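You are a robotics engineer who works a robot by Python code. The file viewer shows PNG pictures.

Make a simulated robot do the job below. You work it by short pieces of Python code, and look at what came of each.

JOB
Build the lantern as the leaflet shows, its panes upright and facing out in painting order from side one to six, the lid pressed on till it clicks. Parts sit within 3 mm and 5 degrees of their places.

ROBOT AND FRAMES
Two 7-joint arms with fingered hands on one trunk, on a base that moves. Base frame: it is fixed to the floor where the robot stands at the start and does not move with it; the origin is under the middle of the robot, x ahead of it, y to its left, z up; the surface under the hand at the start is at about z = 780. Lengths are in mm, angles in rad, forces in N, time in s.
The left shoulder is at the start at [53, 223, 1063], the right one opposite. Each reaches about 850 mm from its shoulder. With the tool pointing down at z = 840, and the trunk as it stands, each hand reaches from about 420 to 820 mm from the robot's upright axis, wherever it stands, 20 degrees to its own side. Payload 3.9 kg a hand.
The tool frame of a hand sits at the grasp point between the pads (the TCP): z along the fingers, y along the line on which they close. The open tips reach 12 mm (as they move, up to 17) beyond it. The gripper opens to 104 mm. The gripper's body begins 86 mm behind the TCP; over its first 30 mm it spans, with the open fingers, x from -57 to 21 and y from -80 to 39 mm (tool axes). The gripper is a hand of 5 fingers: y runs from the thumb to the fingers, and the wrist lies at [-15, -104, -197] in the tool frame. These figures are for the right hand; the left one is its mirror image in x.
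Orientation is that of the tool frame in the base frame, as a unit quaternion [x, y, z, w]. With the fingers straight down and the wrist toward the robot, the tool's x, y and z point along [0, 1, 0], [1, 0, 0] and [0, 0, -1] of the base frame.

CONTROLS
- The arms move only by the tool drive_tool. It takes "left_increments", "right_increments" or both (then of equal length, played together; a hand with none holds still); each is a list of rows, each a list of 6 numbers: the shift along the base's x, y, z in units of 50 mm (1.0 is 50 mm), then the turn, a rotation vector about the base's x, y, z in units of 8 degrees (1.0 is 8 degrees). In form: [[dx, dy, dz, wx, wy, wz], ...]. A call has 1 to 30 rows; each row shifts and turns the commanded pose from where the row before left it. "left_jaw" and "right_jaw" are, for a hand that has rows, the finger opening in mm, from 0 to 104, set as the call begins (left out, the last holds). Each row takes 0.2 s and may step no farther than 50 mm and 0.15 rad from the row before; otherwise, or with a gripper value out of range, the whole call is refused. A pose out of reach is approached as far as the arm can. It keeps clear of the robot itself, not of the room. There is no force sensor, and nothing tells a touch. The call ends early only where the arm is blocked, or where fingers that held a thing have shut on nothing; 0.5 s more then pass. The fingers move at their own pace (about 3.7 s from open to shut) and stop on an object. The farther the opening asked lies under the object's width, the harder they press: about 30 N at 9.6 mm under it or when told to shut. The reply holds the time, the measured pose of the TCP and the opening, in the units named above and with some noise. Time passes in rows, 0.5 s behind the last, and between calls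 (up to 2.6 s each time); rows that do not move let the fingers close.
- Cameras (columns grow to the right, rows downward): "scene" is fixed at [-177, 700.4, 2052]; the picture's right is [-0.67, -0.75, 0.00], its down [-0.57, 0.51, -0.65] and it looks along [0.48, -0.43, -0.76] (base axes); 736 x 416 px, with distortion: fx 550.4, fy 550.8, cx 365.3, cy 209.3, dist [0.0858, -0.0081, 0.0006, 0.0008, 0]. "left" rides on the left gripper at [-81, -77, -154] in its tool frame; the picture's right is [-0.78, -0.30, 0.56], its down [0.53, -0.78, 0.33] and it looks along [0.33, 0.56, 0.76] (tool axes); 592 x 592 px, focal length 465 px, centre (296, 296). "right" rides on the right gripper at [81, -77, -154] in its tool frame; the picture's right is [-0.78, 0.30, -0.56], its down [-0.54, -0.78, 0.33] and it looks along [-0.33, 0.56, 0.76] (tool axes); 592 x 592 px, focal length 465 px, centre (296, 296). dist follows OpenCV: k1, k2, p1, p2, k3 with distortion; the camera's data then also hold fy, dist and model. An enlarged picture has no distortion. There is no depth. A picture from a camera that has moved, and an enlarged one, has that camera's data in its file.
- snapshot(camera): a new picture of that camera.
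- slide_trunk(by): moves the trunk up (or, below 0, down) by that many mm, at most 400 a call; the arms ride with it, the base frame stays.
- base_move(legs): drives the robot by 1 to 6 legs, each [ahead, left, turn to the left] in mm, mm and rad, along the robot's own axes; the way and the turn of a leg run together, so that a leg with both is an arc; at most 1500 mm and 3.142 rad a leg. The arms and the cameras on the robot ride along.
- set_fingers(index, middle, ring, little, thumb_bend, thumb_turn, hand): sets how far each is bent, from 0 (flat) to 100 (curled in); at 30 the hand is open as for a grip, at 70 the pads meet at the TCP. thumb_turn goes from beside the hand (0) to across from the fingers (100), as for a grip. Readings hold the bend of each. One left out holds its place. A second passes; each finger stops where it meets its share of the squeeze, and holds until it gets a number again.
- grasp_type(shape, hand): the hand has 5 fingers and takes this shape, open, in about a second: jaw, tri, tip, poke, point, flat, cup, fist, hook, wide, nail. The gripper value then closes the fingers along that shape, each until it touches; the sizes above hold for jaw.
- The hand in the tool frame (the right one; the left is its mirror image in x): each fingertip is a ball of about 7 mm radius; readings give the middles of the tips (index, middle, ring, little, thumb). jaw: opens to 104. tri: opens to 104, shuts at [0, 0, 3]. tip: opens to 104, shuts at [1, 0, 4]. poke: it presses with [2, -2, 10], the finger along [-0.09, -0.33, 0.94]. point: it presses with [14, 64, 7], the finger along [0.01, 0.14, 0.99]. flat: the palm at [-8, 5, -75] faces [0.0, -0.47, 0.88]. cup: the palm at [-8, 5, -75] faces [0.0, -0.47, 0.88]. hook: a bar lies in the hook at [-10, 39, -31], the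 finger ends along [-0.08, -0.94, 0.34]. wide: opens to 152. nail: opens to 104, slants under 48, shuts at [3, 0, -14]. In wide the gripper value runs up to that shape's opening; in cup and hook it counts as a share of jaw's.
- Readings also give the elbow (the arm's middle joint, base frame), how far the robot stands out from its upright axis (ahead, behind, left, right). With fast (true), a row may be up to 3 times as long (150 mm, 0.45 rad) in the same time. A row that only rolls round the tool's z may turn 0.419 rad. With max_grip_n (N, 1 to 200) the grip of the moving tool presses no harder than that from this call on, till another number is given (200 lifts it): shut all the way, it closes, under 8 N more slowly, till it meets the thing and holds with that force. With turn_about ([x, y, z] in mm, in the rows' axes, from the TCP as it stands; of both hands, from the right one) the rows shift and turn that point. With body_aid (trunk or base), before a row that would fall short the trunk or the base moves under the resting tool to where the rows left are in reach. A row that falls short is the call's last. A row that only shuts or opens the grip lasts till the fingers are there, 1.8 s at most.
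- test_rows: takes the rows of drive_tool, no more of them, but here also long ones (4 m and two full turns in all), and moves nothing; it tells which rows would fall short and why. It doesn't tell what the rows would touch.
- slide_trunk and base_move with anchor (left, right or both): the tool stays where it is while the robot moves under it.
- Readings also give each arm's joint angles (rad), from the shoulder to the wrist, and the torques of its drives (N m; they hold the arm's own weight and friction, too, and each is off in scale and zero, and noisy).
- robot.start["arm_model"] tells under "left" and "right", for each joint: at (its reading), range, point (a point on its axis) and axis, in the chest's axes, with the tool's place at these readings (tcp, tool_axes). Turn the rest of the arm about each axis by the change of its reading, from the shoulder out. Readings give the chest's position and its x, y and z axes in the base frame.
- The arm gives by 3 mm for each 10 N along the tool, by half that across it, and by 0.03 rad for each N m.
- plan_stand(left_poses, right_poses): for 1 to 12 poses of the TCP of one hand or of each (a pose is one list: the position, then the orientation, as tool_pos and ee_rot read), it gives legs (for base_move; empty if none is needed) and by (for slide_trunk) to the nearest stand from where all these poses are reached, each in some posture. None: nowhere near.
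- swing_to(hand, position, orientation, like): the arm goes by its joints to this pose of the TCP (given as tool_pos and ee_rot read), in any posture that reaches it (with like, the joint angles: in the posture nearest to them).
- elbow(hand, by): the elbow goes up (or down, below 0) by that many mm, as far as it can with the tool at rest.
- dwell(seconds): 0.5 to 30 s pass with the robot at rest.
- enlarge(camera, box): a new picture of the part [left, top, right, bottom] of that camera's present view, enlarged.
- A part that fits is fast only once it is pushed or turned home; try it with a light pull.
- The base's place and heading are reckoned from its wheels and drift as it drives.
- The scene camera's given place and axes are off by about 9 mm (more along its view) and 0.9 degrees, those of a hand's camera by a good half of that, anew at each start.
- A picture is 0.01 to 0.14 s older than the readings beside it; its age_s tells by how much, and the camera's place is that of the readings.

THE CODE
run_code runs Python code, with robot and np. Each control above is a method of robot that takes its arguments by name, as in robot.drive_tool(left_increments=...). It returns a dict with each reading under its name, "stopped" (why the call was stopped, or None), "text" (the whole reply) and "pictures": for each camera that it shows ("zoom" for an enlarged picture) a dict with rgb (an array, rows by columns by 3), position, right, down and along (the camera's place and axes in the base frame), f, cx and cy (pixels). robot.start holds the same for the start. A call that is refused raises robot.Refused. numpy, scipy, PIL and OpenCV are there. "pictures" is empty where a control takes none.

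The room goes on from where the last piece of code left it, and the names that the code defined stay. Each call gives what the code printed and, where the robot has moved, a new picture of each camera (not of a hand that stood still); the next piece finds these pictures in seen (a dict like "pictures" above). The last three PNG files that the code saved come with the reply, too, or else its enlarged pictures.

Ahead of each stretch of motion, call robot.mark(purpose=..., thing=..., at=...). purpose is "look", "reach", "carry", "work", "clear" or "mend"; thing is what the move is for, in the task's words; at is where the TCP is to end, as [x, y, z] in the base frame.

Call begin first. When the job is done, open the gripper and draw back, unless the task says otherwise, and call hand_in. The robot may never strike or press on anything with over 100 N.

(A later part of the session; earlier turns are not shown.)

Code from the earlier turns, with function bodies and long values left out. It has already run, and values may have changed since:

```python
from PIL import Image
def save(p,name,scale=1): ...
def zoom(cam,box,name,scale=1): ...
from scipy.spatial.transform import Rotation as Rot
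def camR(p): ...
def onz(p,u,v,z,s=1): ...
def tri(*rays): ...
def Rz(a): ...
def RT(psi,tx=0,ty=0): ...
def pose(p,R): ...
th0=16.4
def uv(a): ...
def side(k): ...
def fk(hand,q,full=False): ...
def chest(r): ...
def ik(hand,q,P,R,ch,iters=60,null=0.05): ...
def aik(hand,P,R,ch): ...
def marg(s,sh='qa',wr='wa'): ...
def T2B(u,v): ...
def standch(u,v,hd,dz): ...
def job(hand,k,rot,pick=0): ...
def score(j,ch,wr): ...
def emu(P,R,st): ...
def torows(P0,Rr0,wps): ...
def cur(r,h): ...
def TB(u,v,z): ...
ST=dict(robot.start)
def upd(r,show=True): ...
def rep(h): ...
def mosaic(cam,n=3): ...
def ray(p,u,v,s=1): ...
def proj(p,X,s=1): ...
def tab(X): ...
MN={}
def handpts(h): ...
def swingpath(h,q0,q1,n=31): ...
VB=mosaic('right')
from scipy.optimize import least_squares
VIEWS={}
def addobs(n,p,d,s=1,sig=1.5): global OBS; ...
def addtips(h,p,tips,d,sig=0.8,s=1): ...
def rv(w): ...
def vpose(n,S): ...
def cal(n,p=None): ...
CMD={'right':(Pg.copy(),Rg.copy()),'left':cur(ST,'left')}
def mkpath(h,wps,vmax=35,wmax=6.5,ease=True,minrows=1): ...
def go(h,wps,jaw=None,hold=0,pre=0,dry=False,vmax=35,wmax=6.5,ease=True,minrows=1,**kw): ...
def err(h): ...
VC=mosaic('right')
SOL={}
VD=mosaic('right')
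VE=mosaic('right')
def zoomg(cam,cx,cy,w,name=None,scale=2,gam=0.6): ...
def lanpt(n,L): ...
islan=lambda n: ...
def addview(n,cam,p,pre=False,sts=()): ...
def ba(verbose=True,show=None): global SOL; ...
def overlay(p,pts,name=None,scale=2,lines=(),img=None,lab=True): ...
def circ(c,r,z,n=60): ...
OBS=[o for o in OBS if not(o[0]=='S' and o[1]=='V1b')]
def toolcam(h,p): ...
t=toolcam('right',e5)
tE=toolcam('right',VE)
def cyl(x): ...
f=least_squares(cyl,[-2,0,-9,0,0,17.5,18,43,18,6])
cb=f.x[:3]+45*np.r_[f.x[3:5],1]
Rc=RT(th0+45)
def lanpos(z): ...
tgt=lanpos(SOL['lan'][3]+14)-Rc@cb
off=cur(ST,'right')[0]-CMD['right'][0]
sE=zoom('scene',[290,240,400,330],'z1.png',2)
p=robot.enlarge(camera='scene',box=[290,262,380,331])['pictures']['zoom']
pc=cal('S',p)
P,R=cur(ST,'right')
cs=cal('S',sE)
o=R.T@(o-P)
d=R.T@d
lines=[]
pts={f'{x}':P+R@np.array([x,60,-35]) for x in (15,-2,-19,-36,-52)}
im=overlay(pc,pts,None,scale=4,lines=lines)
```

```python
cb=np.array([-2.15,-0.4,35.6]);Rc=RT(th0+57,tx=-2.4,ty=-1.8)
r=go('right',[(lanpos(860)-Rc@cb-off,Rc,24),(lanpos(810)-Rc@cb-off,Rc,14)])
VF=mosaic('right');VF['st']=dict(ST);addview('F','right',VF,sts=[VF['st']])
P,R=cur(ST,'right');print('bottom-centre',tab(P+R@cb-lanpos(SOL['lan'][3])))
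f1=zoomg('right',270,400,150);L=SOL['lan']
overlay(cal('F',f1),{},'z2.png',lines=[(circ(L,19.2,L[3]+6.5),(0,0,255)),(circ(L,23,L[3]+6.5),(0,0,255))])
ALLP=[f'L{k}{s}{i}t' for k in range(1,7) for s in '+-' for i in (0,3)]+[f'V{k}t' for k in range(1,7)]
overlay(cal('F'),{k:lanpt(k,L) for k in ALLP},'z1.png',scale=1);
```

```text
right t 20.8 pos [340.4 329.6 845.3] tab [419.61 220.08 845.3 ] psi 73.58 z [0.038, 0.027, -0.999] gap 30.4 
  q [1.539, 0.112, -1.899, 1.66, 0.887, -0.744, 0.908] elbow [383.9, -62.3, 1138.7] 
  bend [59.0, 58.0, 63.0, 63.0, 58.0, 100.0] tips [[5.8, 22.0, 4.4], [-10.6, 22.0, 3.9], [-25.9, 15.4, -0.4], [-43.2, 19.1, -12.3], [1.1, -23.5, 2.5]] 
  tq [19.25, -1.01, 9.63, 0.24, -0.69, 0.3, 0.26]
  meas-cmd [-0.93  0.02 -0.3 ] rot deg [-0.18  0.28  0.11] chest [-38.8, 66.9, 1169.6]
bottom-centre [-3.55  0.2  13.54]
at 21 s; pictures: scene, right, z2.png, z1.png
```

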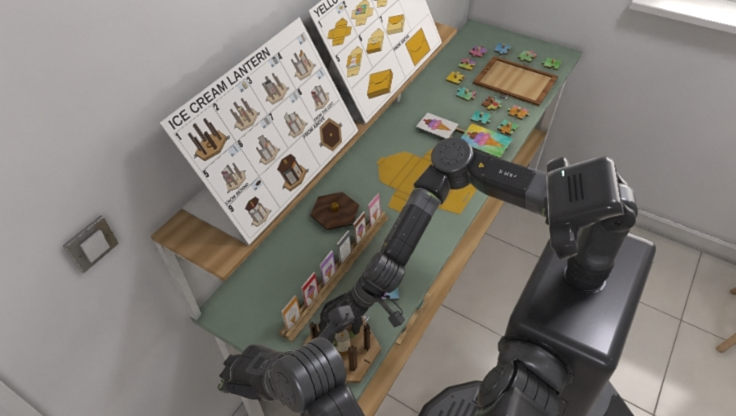

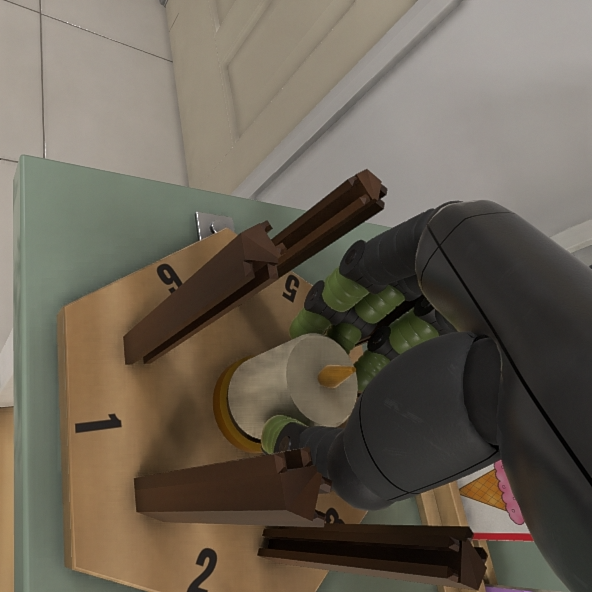

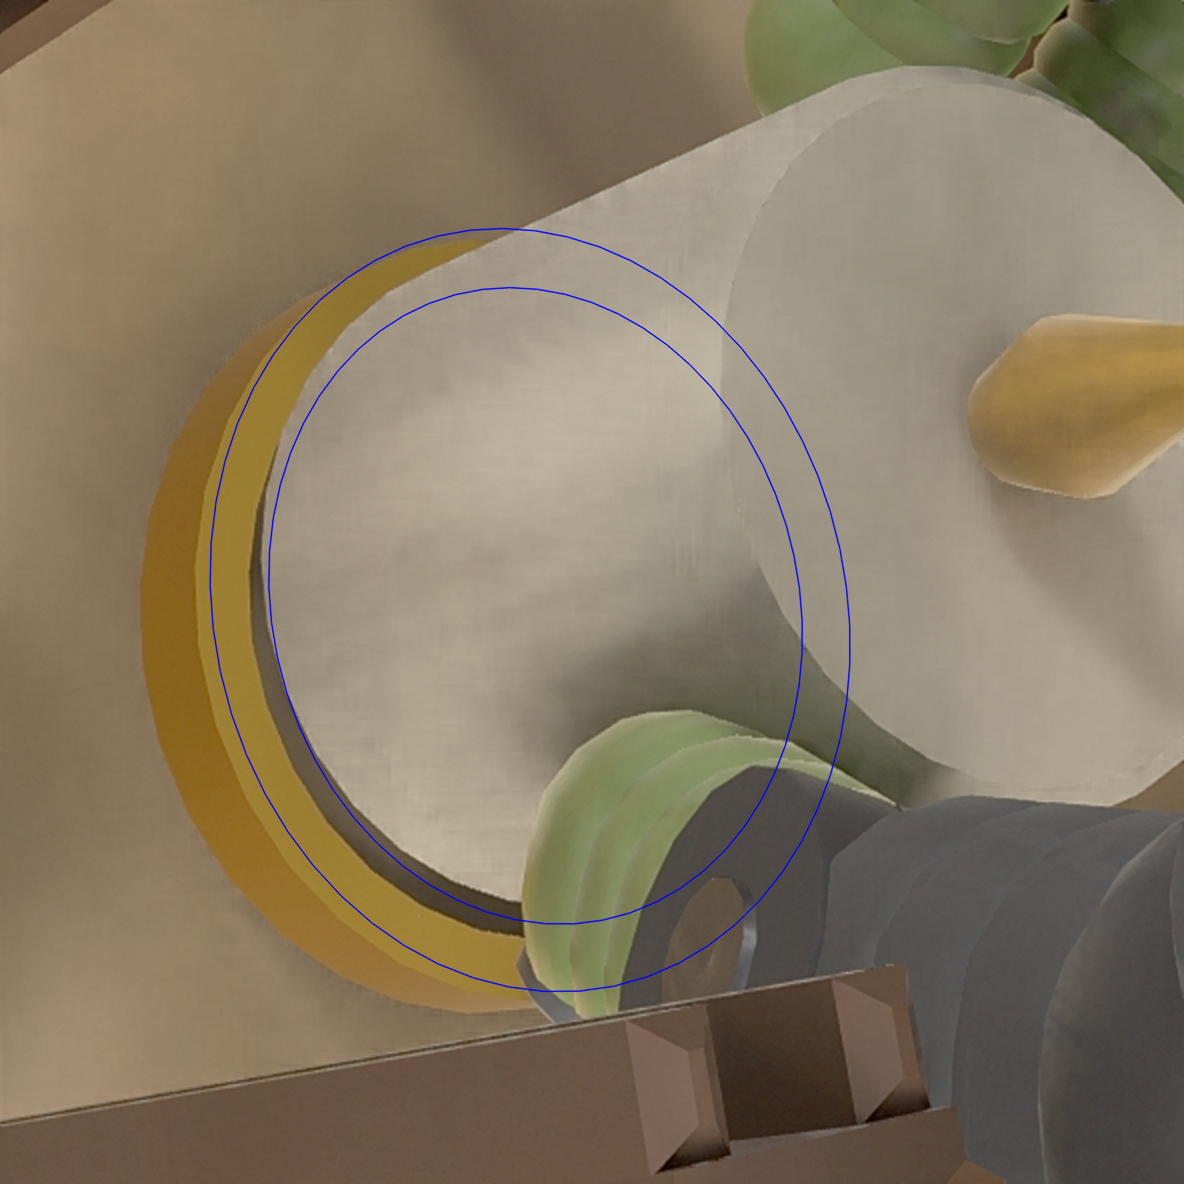

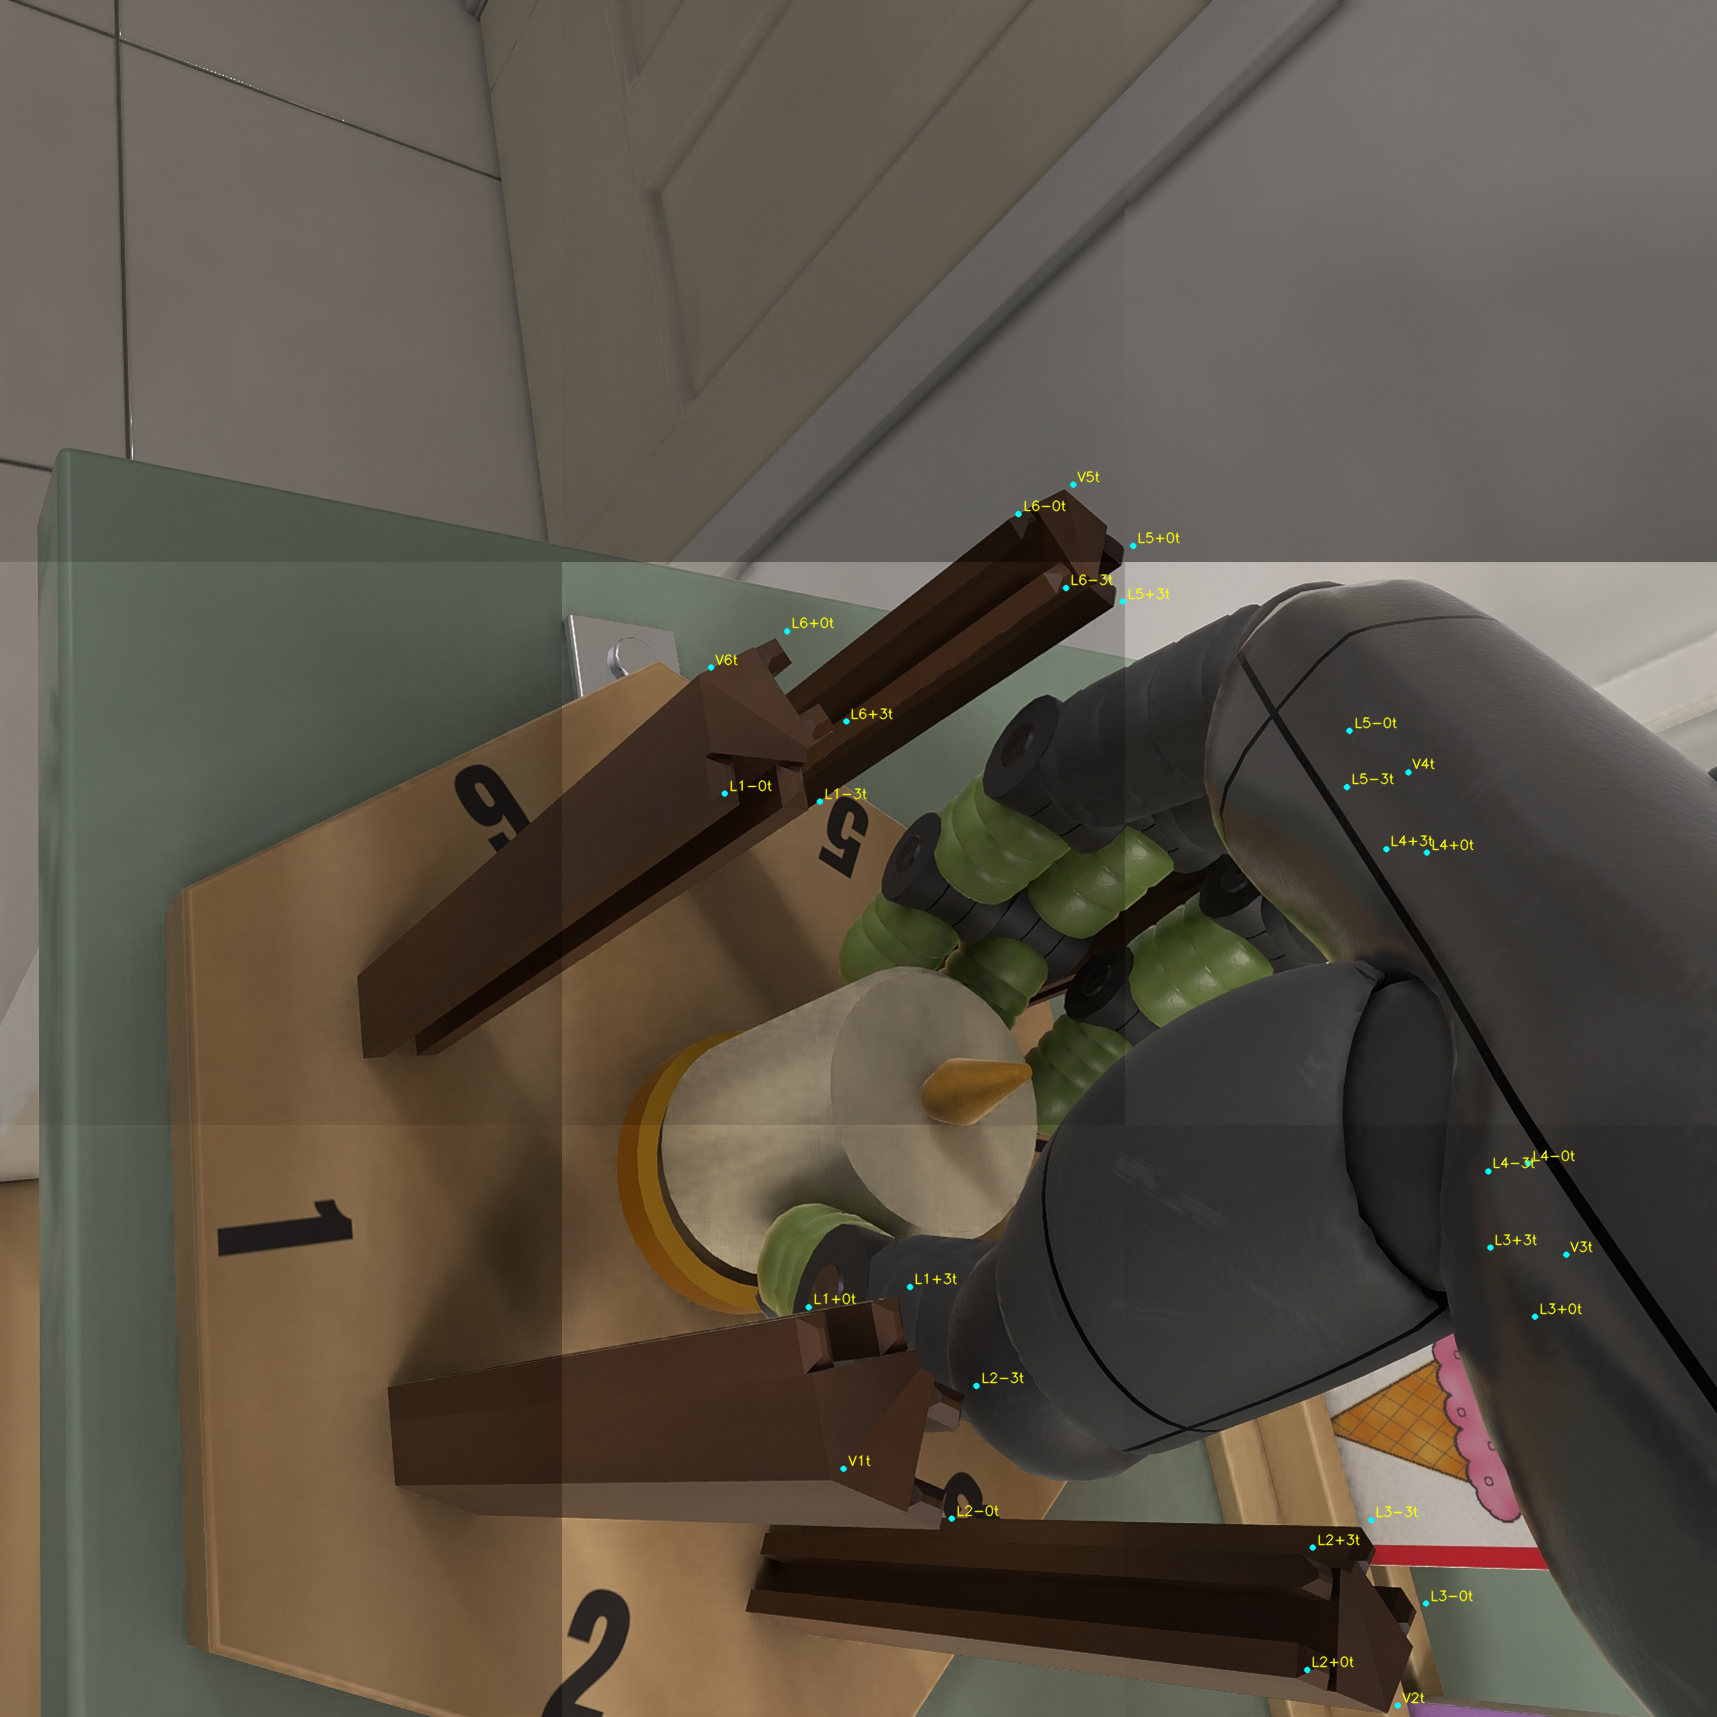

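```python
addobs('F',VF,{'V5t':(1064,489),'V6t':(701,675),'V6b':(357,976),'L1-0b':(363,1058),'L1-2b':(417,1055),'L1+0b':(388,1387),'V1b':(396,1485),'V1t':(831,1480),'L2+2b':(760,1553),'L2+1b':(751,1590),'L2+0b':(746,1611),'V2t':(1388,1714),'L6+0t':(776,638),'L6+1t':(791,662),'L1+0t':(795,1318),'L1+3t':(898,1297),'L2-0t':(939,1529),'n5a':(818,862),'n5b':(850,879),'brL2':(570,614),'brL1':(674,630)},1,1.2)
sd=ba(False)
t=toolcam('right',f1)
def cyl2(x):
    c=np.array(x[:3]);a=np.array([x[3],x[4],1]);a/=np.linalg.norm(a);r0,r1,h=17.48,18.8,46.2;out=[]
    for cam_,s_,dz,rr,pp in ((t,2,0,r0,((720,390),(762,205),(950,83),(870,715))),(tE,1,0,r0,((1037,1140),)),(t,2,h,r1,((261,550),(300,392),(320,765),(440,885)))):
        for u,v in pp:
            o,d=ray(cam_,u,v,s_);cc=c+a*dz;X=o+d*((cc-o)@a)/(d@a);out.append((np.linalg.norm(X-cc)-rr)/0.15)
    for u,v in ((385,292),(600,193),(845,78)):
        o,d=ray(t,u,v,2);n=np.cross(d,a);out.append((abs((c-o)@n)/np.linalg.norm(n)-r1)/0.15)
    o,d=ray(tE,1026,1072);out+=list(np.cross(c-a*18.3-o,d)/0.15);out+=[(x[2]+9.3)/0.5]
    return out
tE=toolcam('right',VF);f=least_squares(cyl2,[-2,0,-9,0,0]);print(f.x,np.degrees(f.x[3:]),f.fun);cb=f.x[:3]+45*np.r_[f.x[3:5],1];print(cb)
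def vtool(n):
    pos,R=vpose(n,SOL);h=VIEWS[n]['cam'];c=SOL['cam_'+h];Rt=R@(rv(c[3:]/1000)@MN[h][1]).T;return pos-Rt@(MN[h][0]+c[:3]),Rt
P,R=vtool('F');print('bottom-centre',tab(P+R@cb-lanpos(SOL['lan'][3])),'axis',np.degrees(tab(R@np.r_[f.x[3:5],1])[:2]))
for k in ('L3+3t','L4-3t','L4+3t','L5-3t','L2+3t','L2-3t'): print(k,R.T@(lanpt(k,SOL['lan'])-P))
```

```text
cam_right [ 3.43 -2.15  1.04  2.64  1.65  4.22] +- [0.46 0.55 0.77 0.81 0.83 1.63] rms 
cam_left [-0.56 14.86  0.81  4.59 -2.51  2.43] +- [1.09 1.24 0.99 1.86 1.73 3.4 ] rms 
cam_scene [  5.64  -9.47  -4.97   7.81 -10.69   3.01] +- [3.06 3.37 3.04 2.54 2.31 1.69] rms 
pre [ 0.12 -0.53  1.05] +- [0.65 1.39 2.38] rms 
lan [347.53 330.14  16.24 794.52 895.27 896.47  55.91   4.98   2.98  22.97  27.39] +- [0.66 0.45 0.1  1.03 0.89 0.89 0.14 0.04 0.02 0.06 0.07] rms 
v_B [ 0.08  0.17 -0.27  0.64  0.25  1.28] +-  rms 0.36
v_C [ 0.07 -0.28  0.22  0.38  0.13 -0.99] +-  rms 0.25
v_E [-0.54 -0.49 -0.14 -0.49 -1.26 -0.22] +-  rms 0.45
v_F [ 0.39  0.23  0.12 -0.26 -0.37 -0.44] +-  rms 0.49
lan centre [426.61 218.58   0.  ]
[-1.86 -0.67 -9.47  0.    0.  ] [0.12 0.26] [-0.53 -0.32 -0.36 -0.86 -0.07 -1.54 -0.31 -0.63  2.85  1.3   1.09  1.55  1.5   0.58  0.67 -0.35]
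[-1.77 -0.46 35.53]
bottom-centre [-3.6   1.03 15.46] axis [2.59 1.14]
L3+3t [-63.18   1.05 -48.01]
L4-3t [-62.67  11.68 -47.64]
L4+3t [-37.81  50.31 -46.94]
L5-3t [-28.34  55.19 -47.04]
L2+3t [-33.22 -45.5  -50.6 ]
L2-3t [ 12.65 -47.68 -52.02]
at 21 s; pictures: none, as the robot has not moved
```

```python
def rel(h,d,R=None): return (CMD[h][0]+TB(*d),CMD[h][1] if R is None else R)
def cerr(): 
    P,R=cur(ST,'right');return tab(P+R@cb-lanpos(SOL['lan'][3]))+[0.4,0.1,0.1]
r=go('right',[rel('right',(3.6,-1.0,-6))],minrows=2);e=cerr();print(e)
if np.linalg.norm(e[:2])<2.0:
    r=go('right',[rel('right',(-e[0],-e[1],-2.5)),rel('right',(-e[0],-e[1],-e[2]+0.6))],vmax=3.5);print(cerr())
f2=zoomg('right',270,400,150,'z1.png')
```

```text
right t 21.6 pos [345.6 329.7 839. ] tab [424.63 218.71 839.  ] psi 73.58 z [0.038, 0.027, -0.999] gap 30.4 
  q [1.532, 0.108, -1.915, 1.637, 0.885, -0.721, 0.902] elbow [381.0, -60.4, 1138.5] 
  bend [59.0, 58.0, 63.0, 63.0, 58.0, 100.0] tips [[5.8, 22.0, 4.4], [-10.6, 22.0, 3.9], [-25.9, 15.4, -0.4], [-43.2, 19.1, -12.3], [-0.2, -23.6, 2.6]] 
  tq [19.36, -0.45, 9.83, 0.38, -0.68, 0.29, 0.18]
  meas-cmd [ 0.48 -0.35 -0.6 ] rot deg [-0.18  0.28  0.11] chest [-37.8, 67.2, 1172.7]
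[ 1.23 -0.6   9.13]
right t 22.9 pos [342.9 330.1 830.3] tab [422.15 219.85 830.3 ] psi 73.58 z [0.038, 0.027, -0.999] gap 30.4 
  q [1.513, 0.106, -1.918, 1.628, 0.864, -0.717, 0.908] elbow [382.8, -59.5, 1131.1] 
  bend [59.0, 58.0, 63.0, 63.0, 58.0, 100.0] tips [[5.8, 22.0, 4.4], [-10.6, 22.0, 3.9], [-25.9, 15.4, -0.4], [-43.2, 19.1, -12.3], [-0.2, -23.6, 2.6]] 
  tq [18.31, -0.04, 8.22, 0.62, -0.52, 0.46, 0.13]
  meas-cmd [-0.76  0.2  -0.77] rot deg [-0.18  0.28  0.11] chest [-37.9, 67.1, 1172.6]
[-1.25  0.55  0.43]
at 23 s; pictures: scene, right, z1.png
```

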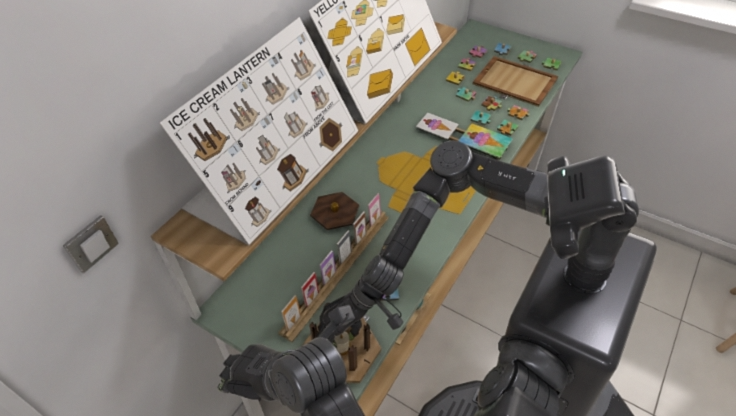

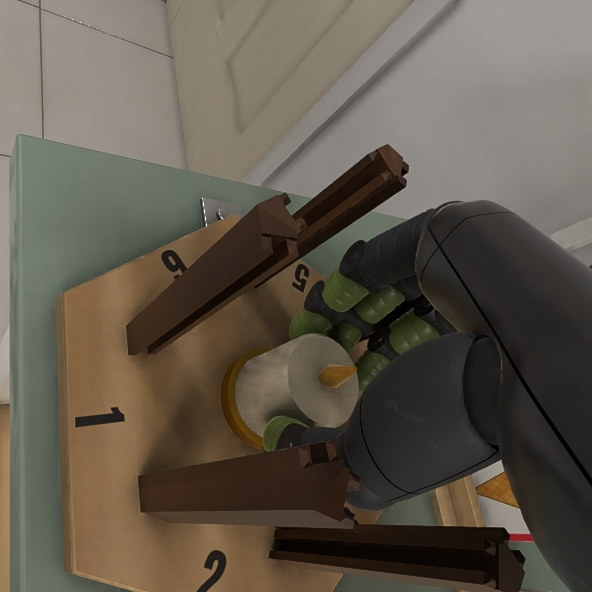

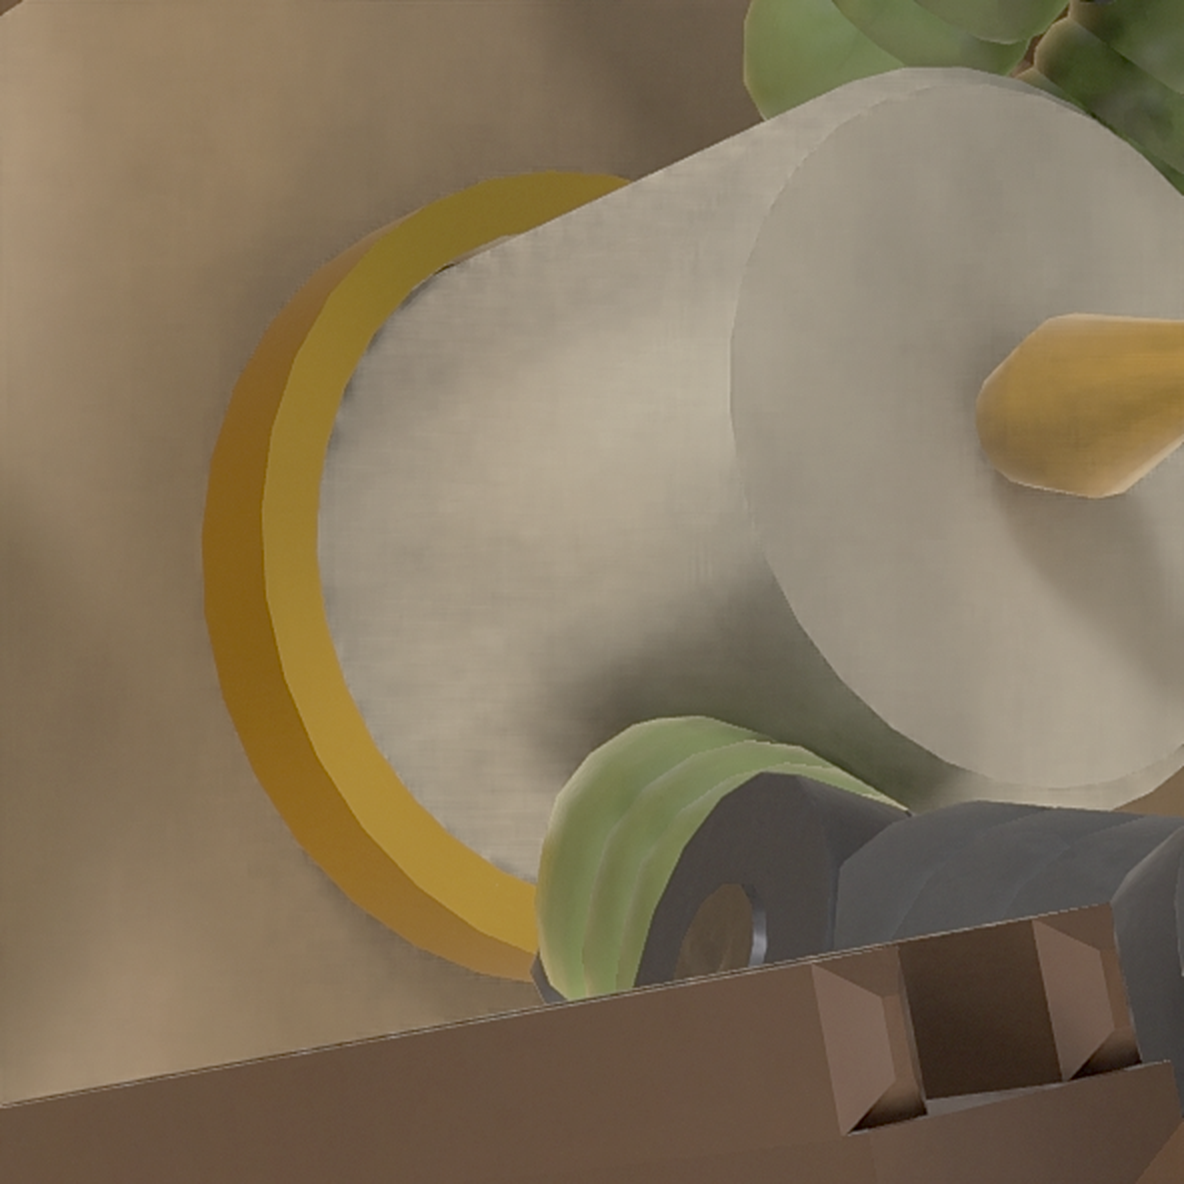

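```python
VG=mosaic('right');VG['st']=dict(ST);addview('G','right',VG,sts=[VG['st']]);VG['g']=(255*(VG['rgb']/255.)**0.6).astype(np.uint8);save(VG['g'],'z1.png')
for V in (VB,VC,VD,VE,VF,VG):
    P,R=cur(V['st'],'right');print(tab(V['position']-camR(V)@MN['right'][1].T@MN['right'][0]-P),np.degrees(Rot.from_matrix(camR(V)@(R@MN['right'][1]).T).as_rotvec()))
```

```text
[ 1.86  1.73 -0.96] [ 0.07 -0.06  0.21]
[-0.1   1.24  1.01] [ 0.14 -0.16  0.05]
[-0.8   3.17  1.23] [ 0.08  0.07 -0.  ]
[-0.58  0.79  0.26] [-0.06  0.01 -0.07]
[0.94 1.63 0.05] [ 0.12  0.06 -0.14]
[1.97 0.57 1.26] [ 0.03  0.01 -0.19]
at 23 s; pictures: z1.png
```

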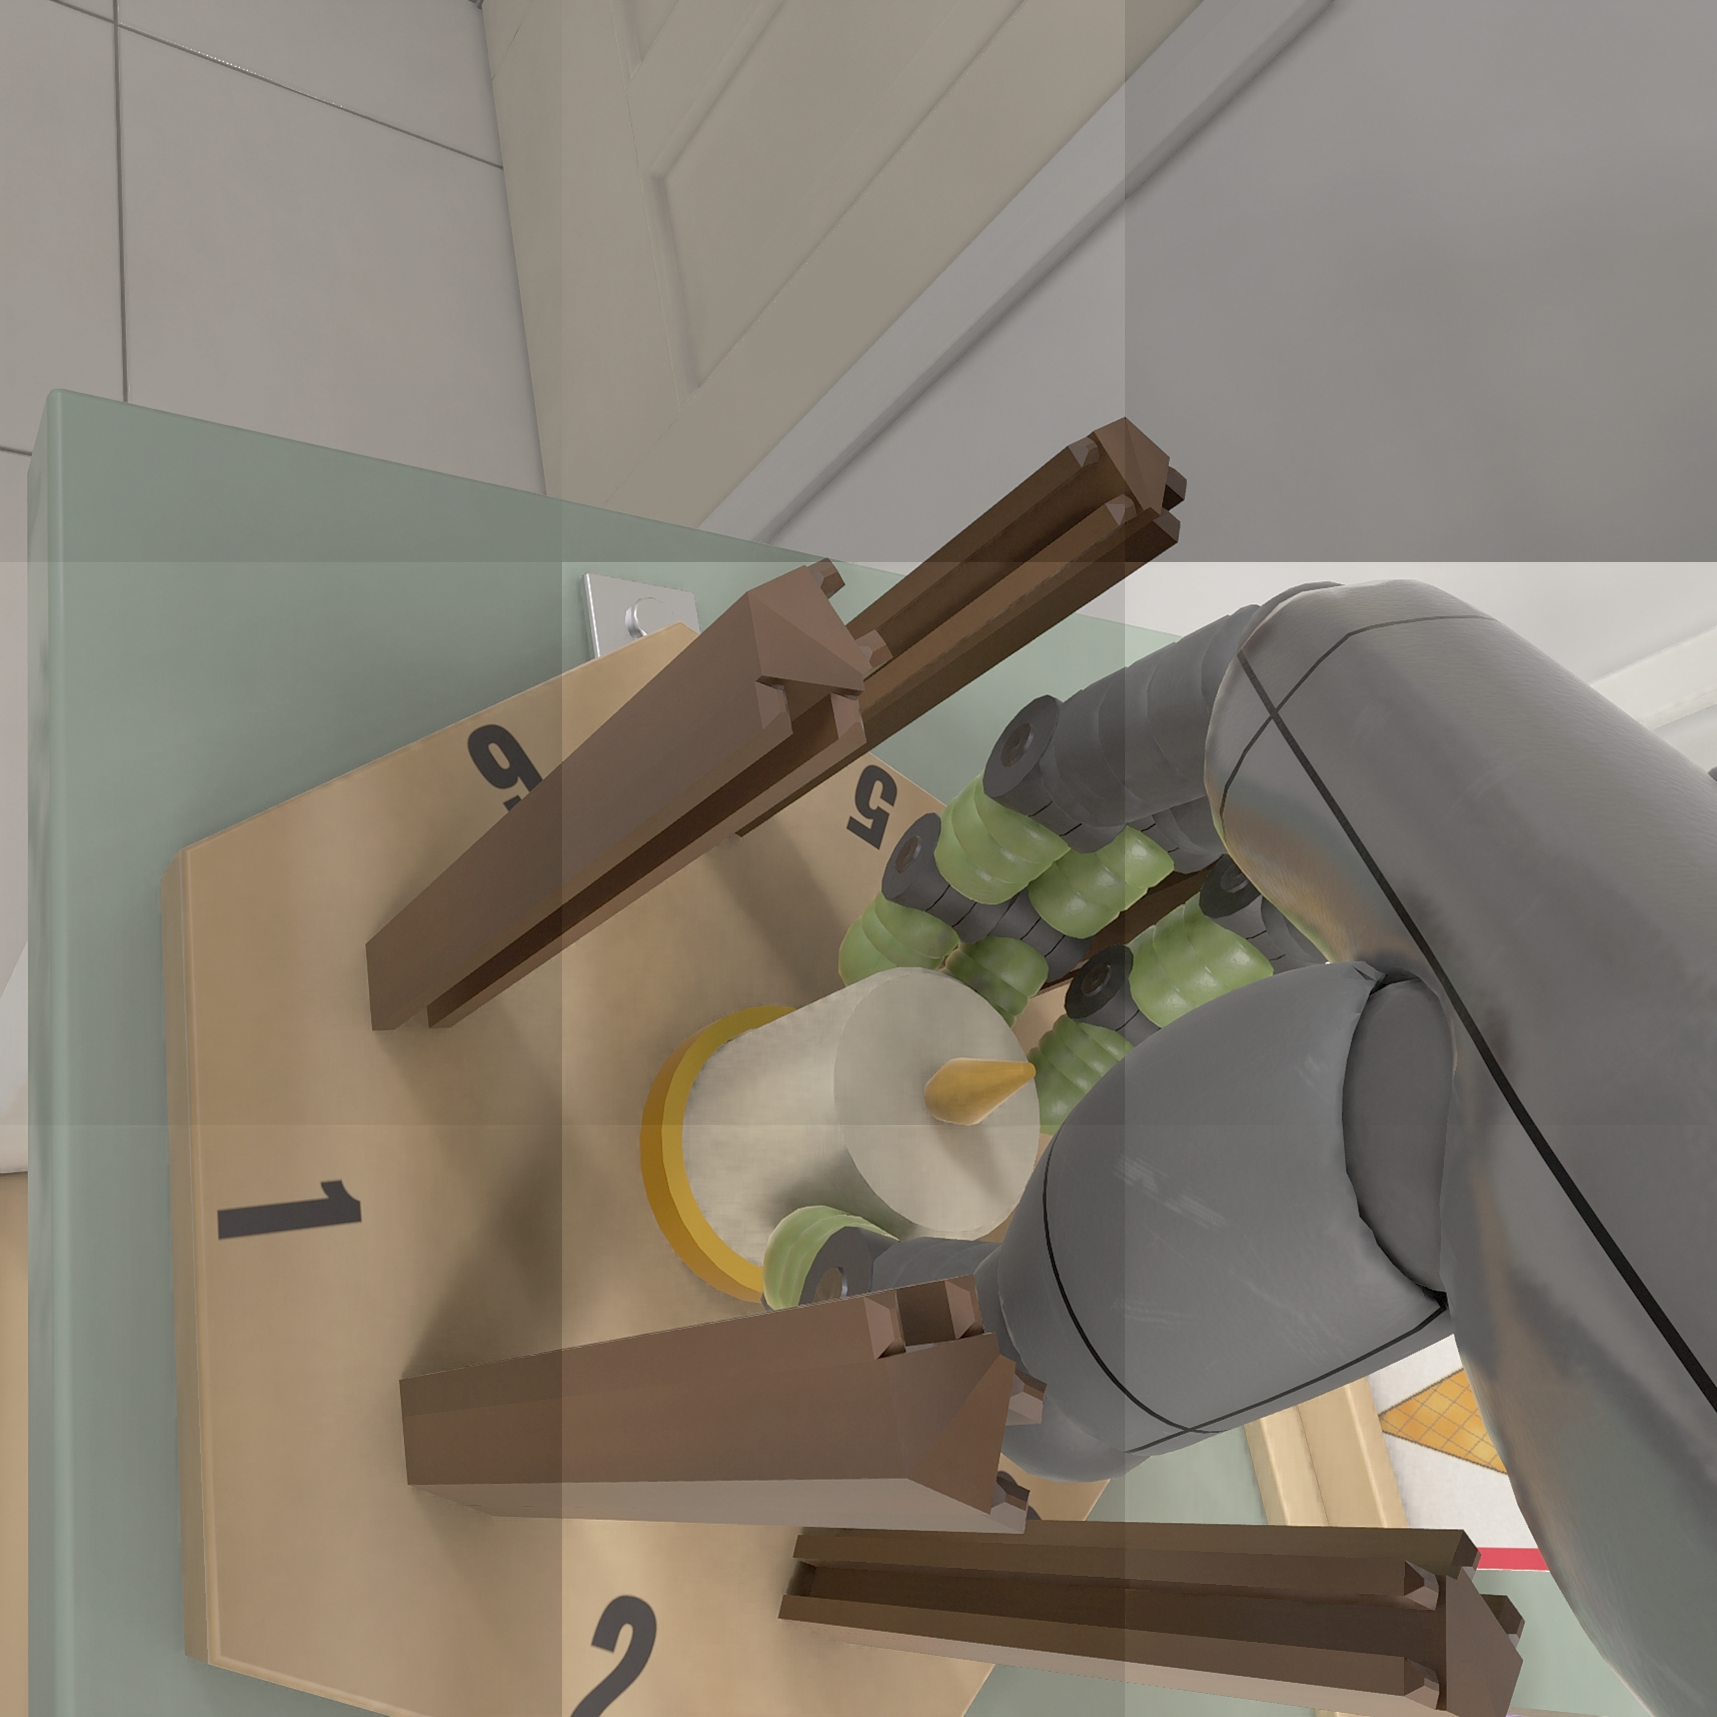

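```python
addobs('G',VG,{'V5t':(1125,417),'V6t':(748,593),'V6b':(366,944),'L1-0b':(372,1030),'L1-2b':(430,1027),'L1+0b':(400,1380),'V1b':(408,1484),'V1t':(908,1478),'L2+2b':(793,1557),'L2+1b':(783,1595),'L2+0b':(778,1617),'L6+0t':(827,558),'L6+1t':(845,584),'L1+0t':(863,1298),'L1+3t':(973,1275),'L2-0t':(1024,1533),'L2-3t':(1046,1386),'n5a':(846,831),'n5b':(880,850),'brL2':(586,573),'brL1':(694,591),'L5+3t':(1177,542)},1,1.2)
def pnp(n):
    ob=[o for o in OBS if o[0]==n and (islan(o[1]) or o[1] in SOL)];X=np.array([lanpt(o[1],SOL['lan']) if islan(o[1]) else SOL[o[1]] for o in ob]);a=np.array([o[2:] for o in ob])
    h=VIEWS[n]['cam'];c=SOL['cam_'+h];Mc=rv(c[3:]/1000)@MN[h][1];pc=MN[h][0]+c[:3];P0,Rr=vtool(n)
    def f(x):
        R=rv(x[3:]/1000)@Rr;cc=(X-(P0+x[:3]+R@pc))@(R@Mc);return ((cc[:,:2]/cc[:,2:]-a[:,:2])/a[:,2:]).ravel()
    r=least_squares(f,np.zeros(6),loss='soft_l1',f_scale=2);return P0+r.x[:3],rv(r.x[3:]/1000)@Rr,np.sqrt((r.fun**2).mean())
mc={'B':(-0.26,0.52,1.0),'C':(-0.68,-1.15,-1.5),'E':(2.44,-0.29,-0.1),'F':(-0.93,0.02,-0.3),'G':(-0.76,0.2,-0.77)}
for n,V in (('B',VB),('C',VC),('E',VE),('F',VF),('G',VG)):
    P,R,e=pnp(n);Pm,Rm=cur(V['st'],'right');Rp=camR(V)@MN['right'][1].T;Pp=V['position']-Rp@MN['right'][0]
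    print(n,e.round(2),'true-meas',tab(P-Pm),'true-cmd',tab(P-Pm)+mc[n],'true-pic',tab(P-Pp),'rot',np.degrees(Rot.from_matrix(R@Rm.T).as_rotvec()),np.degrees(Rot.from_matrix(R@Rp.T).as_rotvec()))
```

```text
B 0.31 true-meas [ 0.51 -0.05 -0.75] true-cmd [0.25 0.47 0.25] true-pic [-1.35 -1.78  0.2 ] rot [0.14 0.   0.17] [ 0.07  0.07 -0.04]
C 0.22 true-meas [-0.07 -0.08  0.46] true-cmd [-0.75 -1.23 -1.04] true-pic [ 0.03 -1.33 -0.55] rot [ 0.07 -0.01 -0.06] [-0.07  0.16 -0.11]
E 0.45 true-meas [-0.75 -0.21 -0.1 ] true-cmd [ 1.69 -0.5  -0.2 ] true-pic [-0.17 -1.01 -0.36] rot [-0.04 -0.07 -0.03] [ 0.02 -0.09  0.04]
F 0.49 true-meas [0.59 0.35 0.13] true-cmd [-0.34  0.37 -0.17] true-pic [-0.36 -1.27  0.08] rot [ 0.01 -0.02 -0.06] [-0.11 -0.08  0.08]
G 0.57 true-meas [ 1.06 -0.21  1.38] true-cmd [ 0.3  -0.01  0.61] true-pic [-0.91 -0.78  0.12] rot [-0.02 -0.   -0.12] [-0.06 -0.01  0.07]
at 23 s; pictures: none, as the robot has not moved
```

```python
def addview(n,cam,p,pre=False,sts=()):
    if sts:
        P,R=cur(sts[0],cam);pos=0.5*(P+R@MN[cam][0])+0.5*np.array(p['position']);Rm=Rot.from_matrix(np.array([R@MN[cam][1],camR(p)])).mean([0.6,0.4]).as_matrix()
    else: pos=np.array(p['position'],float);Rm=camR(p)
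    VIEWS[n]=dict(cam=cam,pos=pos,R=Rm,pre=pre,n=1.5 if sts else 1,p=p,st=sts[0] if sts else None)
for n,v in list(VIEWS.items()):
    if v.get('st') is not None: addview(n,v['cam'],v['p'],v['pre'],[v['st']])
def look(n,h,name='z1.png',pts=None):
    V=mosaic(h);V['st']=dict(ST);V['cmd']=CMD[h];V['g']=(255*(V['rgb']/255.)**0.7).astype(np.uint8);addview(n,h,V,sts=[V['st']])
    if name: save(V['g'],name)
    return V
robot.mark(purpose='clear',thing='candle',at=TB(423,219,935).tolist())
r=go('right',[],jaw=39,hold=1)
r=go('right',[rel('right',(0,0,105))],vmax=24)
robot.mark(purpose='reach',thing='grey pane (side one)',at=TB(562,-6.4,879).tolist())
r=upd(robot.grasp_type(shape='tri',hand='right'));rep('right')
r=go('right',[(TB(490,80,945),RT(th0+22)),(TB(558,-5,915),RT(th0))],jaw=30)
VH=look('H','right')
```

```text
right t 24.3 pos [343.9 328.9 829.9] tab [422.77 218.42 829.9 ] psi 73.47 z [0.041, 0.03, -0.999] gap 38.5 
  q [1.51, 0.108, -1.918, 1.63, 0.855, -0.717, 0.913] elbow [380.9, -58.7, 1128.6] 
  bend [55.0, 55.0, 56.0, 56.0, 55.0, 100.0] tips [[5.5, 26.4, 4.2], [-11.3, 26.9, 4.1], [-26.5, 25.2, 0.5], [-43.1, 28.1, -11.9], [-0.2, -28.3, 3.1]] 
  tq [20.33, -0.11, 10.5, -0.18, -1.26, 0.42, 0.24]
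  meas-cmd [-0.14 -1.24 -1.17] rot deg [-0.02  0.08 -0.01] chest [-38.3, 67.0, 1172.1]
right t 26.0 pos [345.2 331.7 936.5] tab [424.81 220.74 936.5 ] psi 73.46 z [0.038, 0.027, -0.999] gap 38.7 
  q [1.73, 0.136, -1.817, 1.721, 1.129, -0.806, 0.826] elbow [385.8, -66.4, 1201.6] 
  bend [55.0, 55.0, 55.0, 55.0, 55.0, 100.0] tips [[5.5, 26.4, 4.2], [-11.3, 26.9, 4.1], [-27.0, 26.6, -0.1], [-42.4, 29.9, -12.9], [-0.4, -27.0, 3.8]] 
  tq [19.87, 1.42, 9.76, -1.45, -0.44, 0.55, 0.13]
  meas-cmd [1.9  1.08 0.43] rot deg [-0.18  0.28 -0.01] chest [-37.2, 65.8, 1169.3]
right t 26.9 pos [344.9 331.2 936.5] tab [424.38 220.35 936.5 ] psi 73.46 z [0.038, 0.027, -0.999] gap 98.2 
  q [1.73, 0.138, -1.817, 1.724, 1.127, -0.808, 0.827] elbow [385.8, -66.4, 1201.6] 
  bend [31.0, 30.0, 92.0, 93.0, 33.0, 98.0] tips [[8.1, 57.7, 2.5], [-9.0, 57.9, 3.2], [-24.8, -6.6, -51.3], [-37.3, -8.8, -57.8], [0.6, -58.7, 2.0]] 
  tq [19.31, 1.02, 9.62, -0.94, -0.52, 0.45, 0.21]
right t 29.5 pos [537.8 151.8 914.3] tab [558.78  -6.22 914.3 ] psi 16.42 z [-0.004, 0.001, -1.0] gap 28.9 
  q [1.689, 0.482, -1.862, 1.662, 0.962, -1.122, 1.407] elbow [390.5, -182.6, 1188.1] 
  bend [58.0, 59.0, 95.0, 96.0, 59.0, 100.0] tips [[9.0, 22.4, 4.3], [-8.2, 22.4, 4.1], [-24.9, -6.6, -54.6], [-37.1, -7.1, -61.2], [0.0, -23.0, 3.6]] 
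  tq [20.99, -0.47, 9.48, -1.21, -0.85, -0.07, 0.19]
  meas-cmd [ 0.78 -1.22 -0.7 ] rot deg [0.11 0.23 0.02] chest [-38.5, 65.4, 1173.0]
at 29 s; pictures: scene, right, z1.png
```

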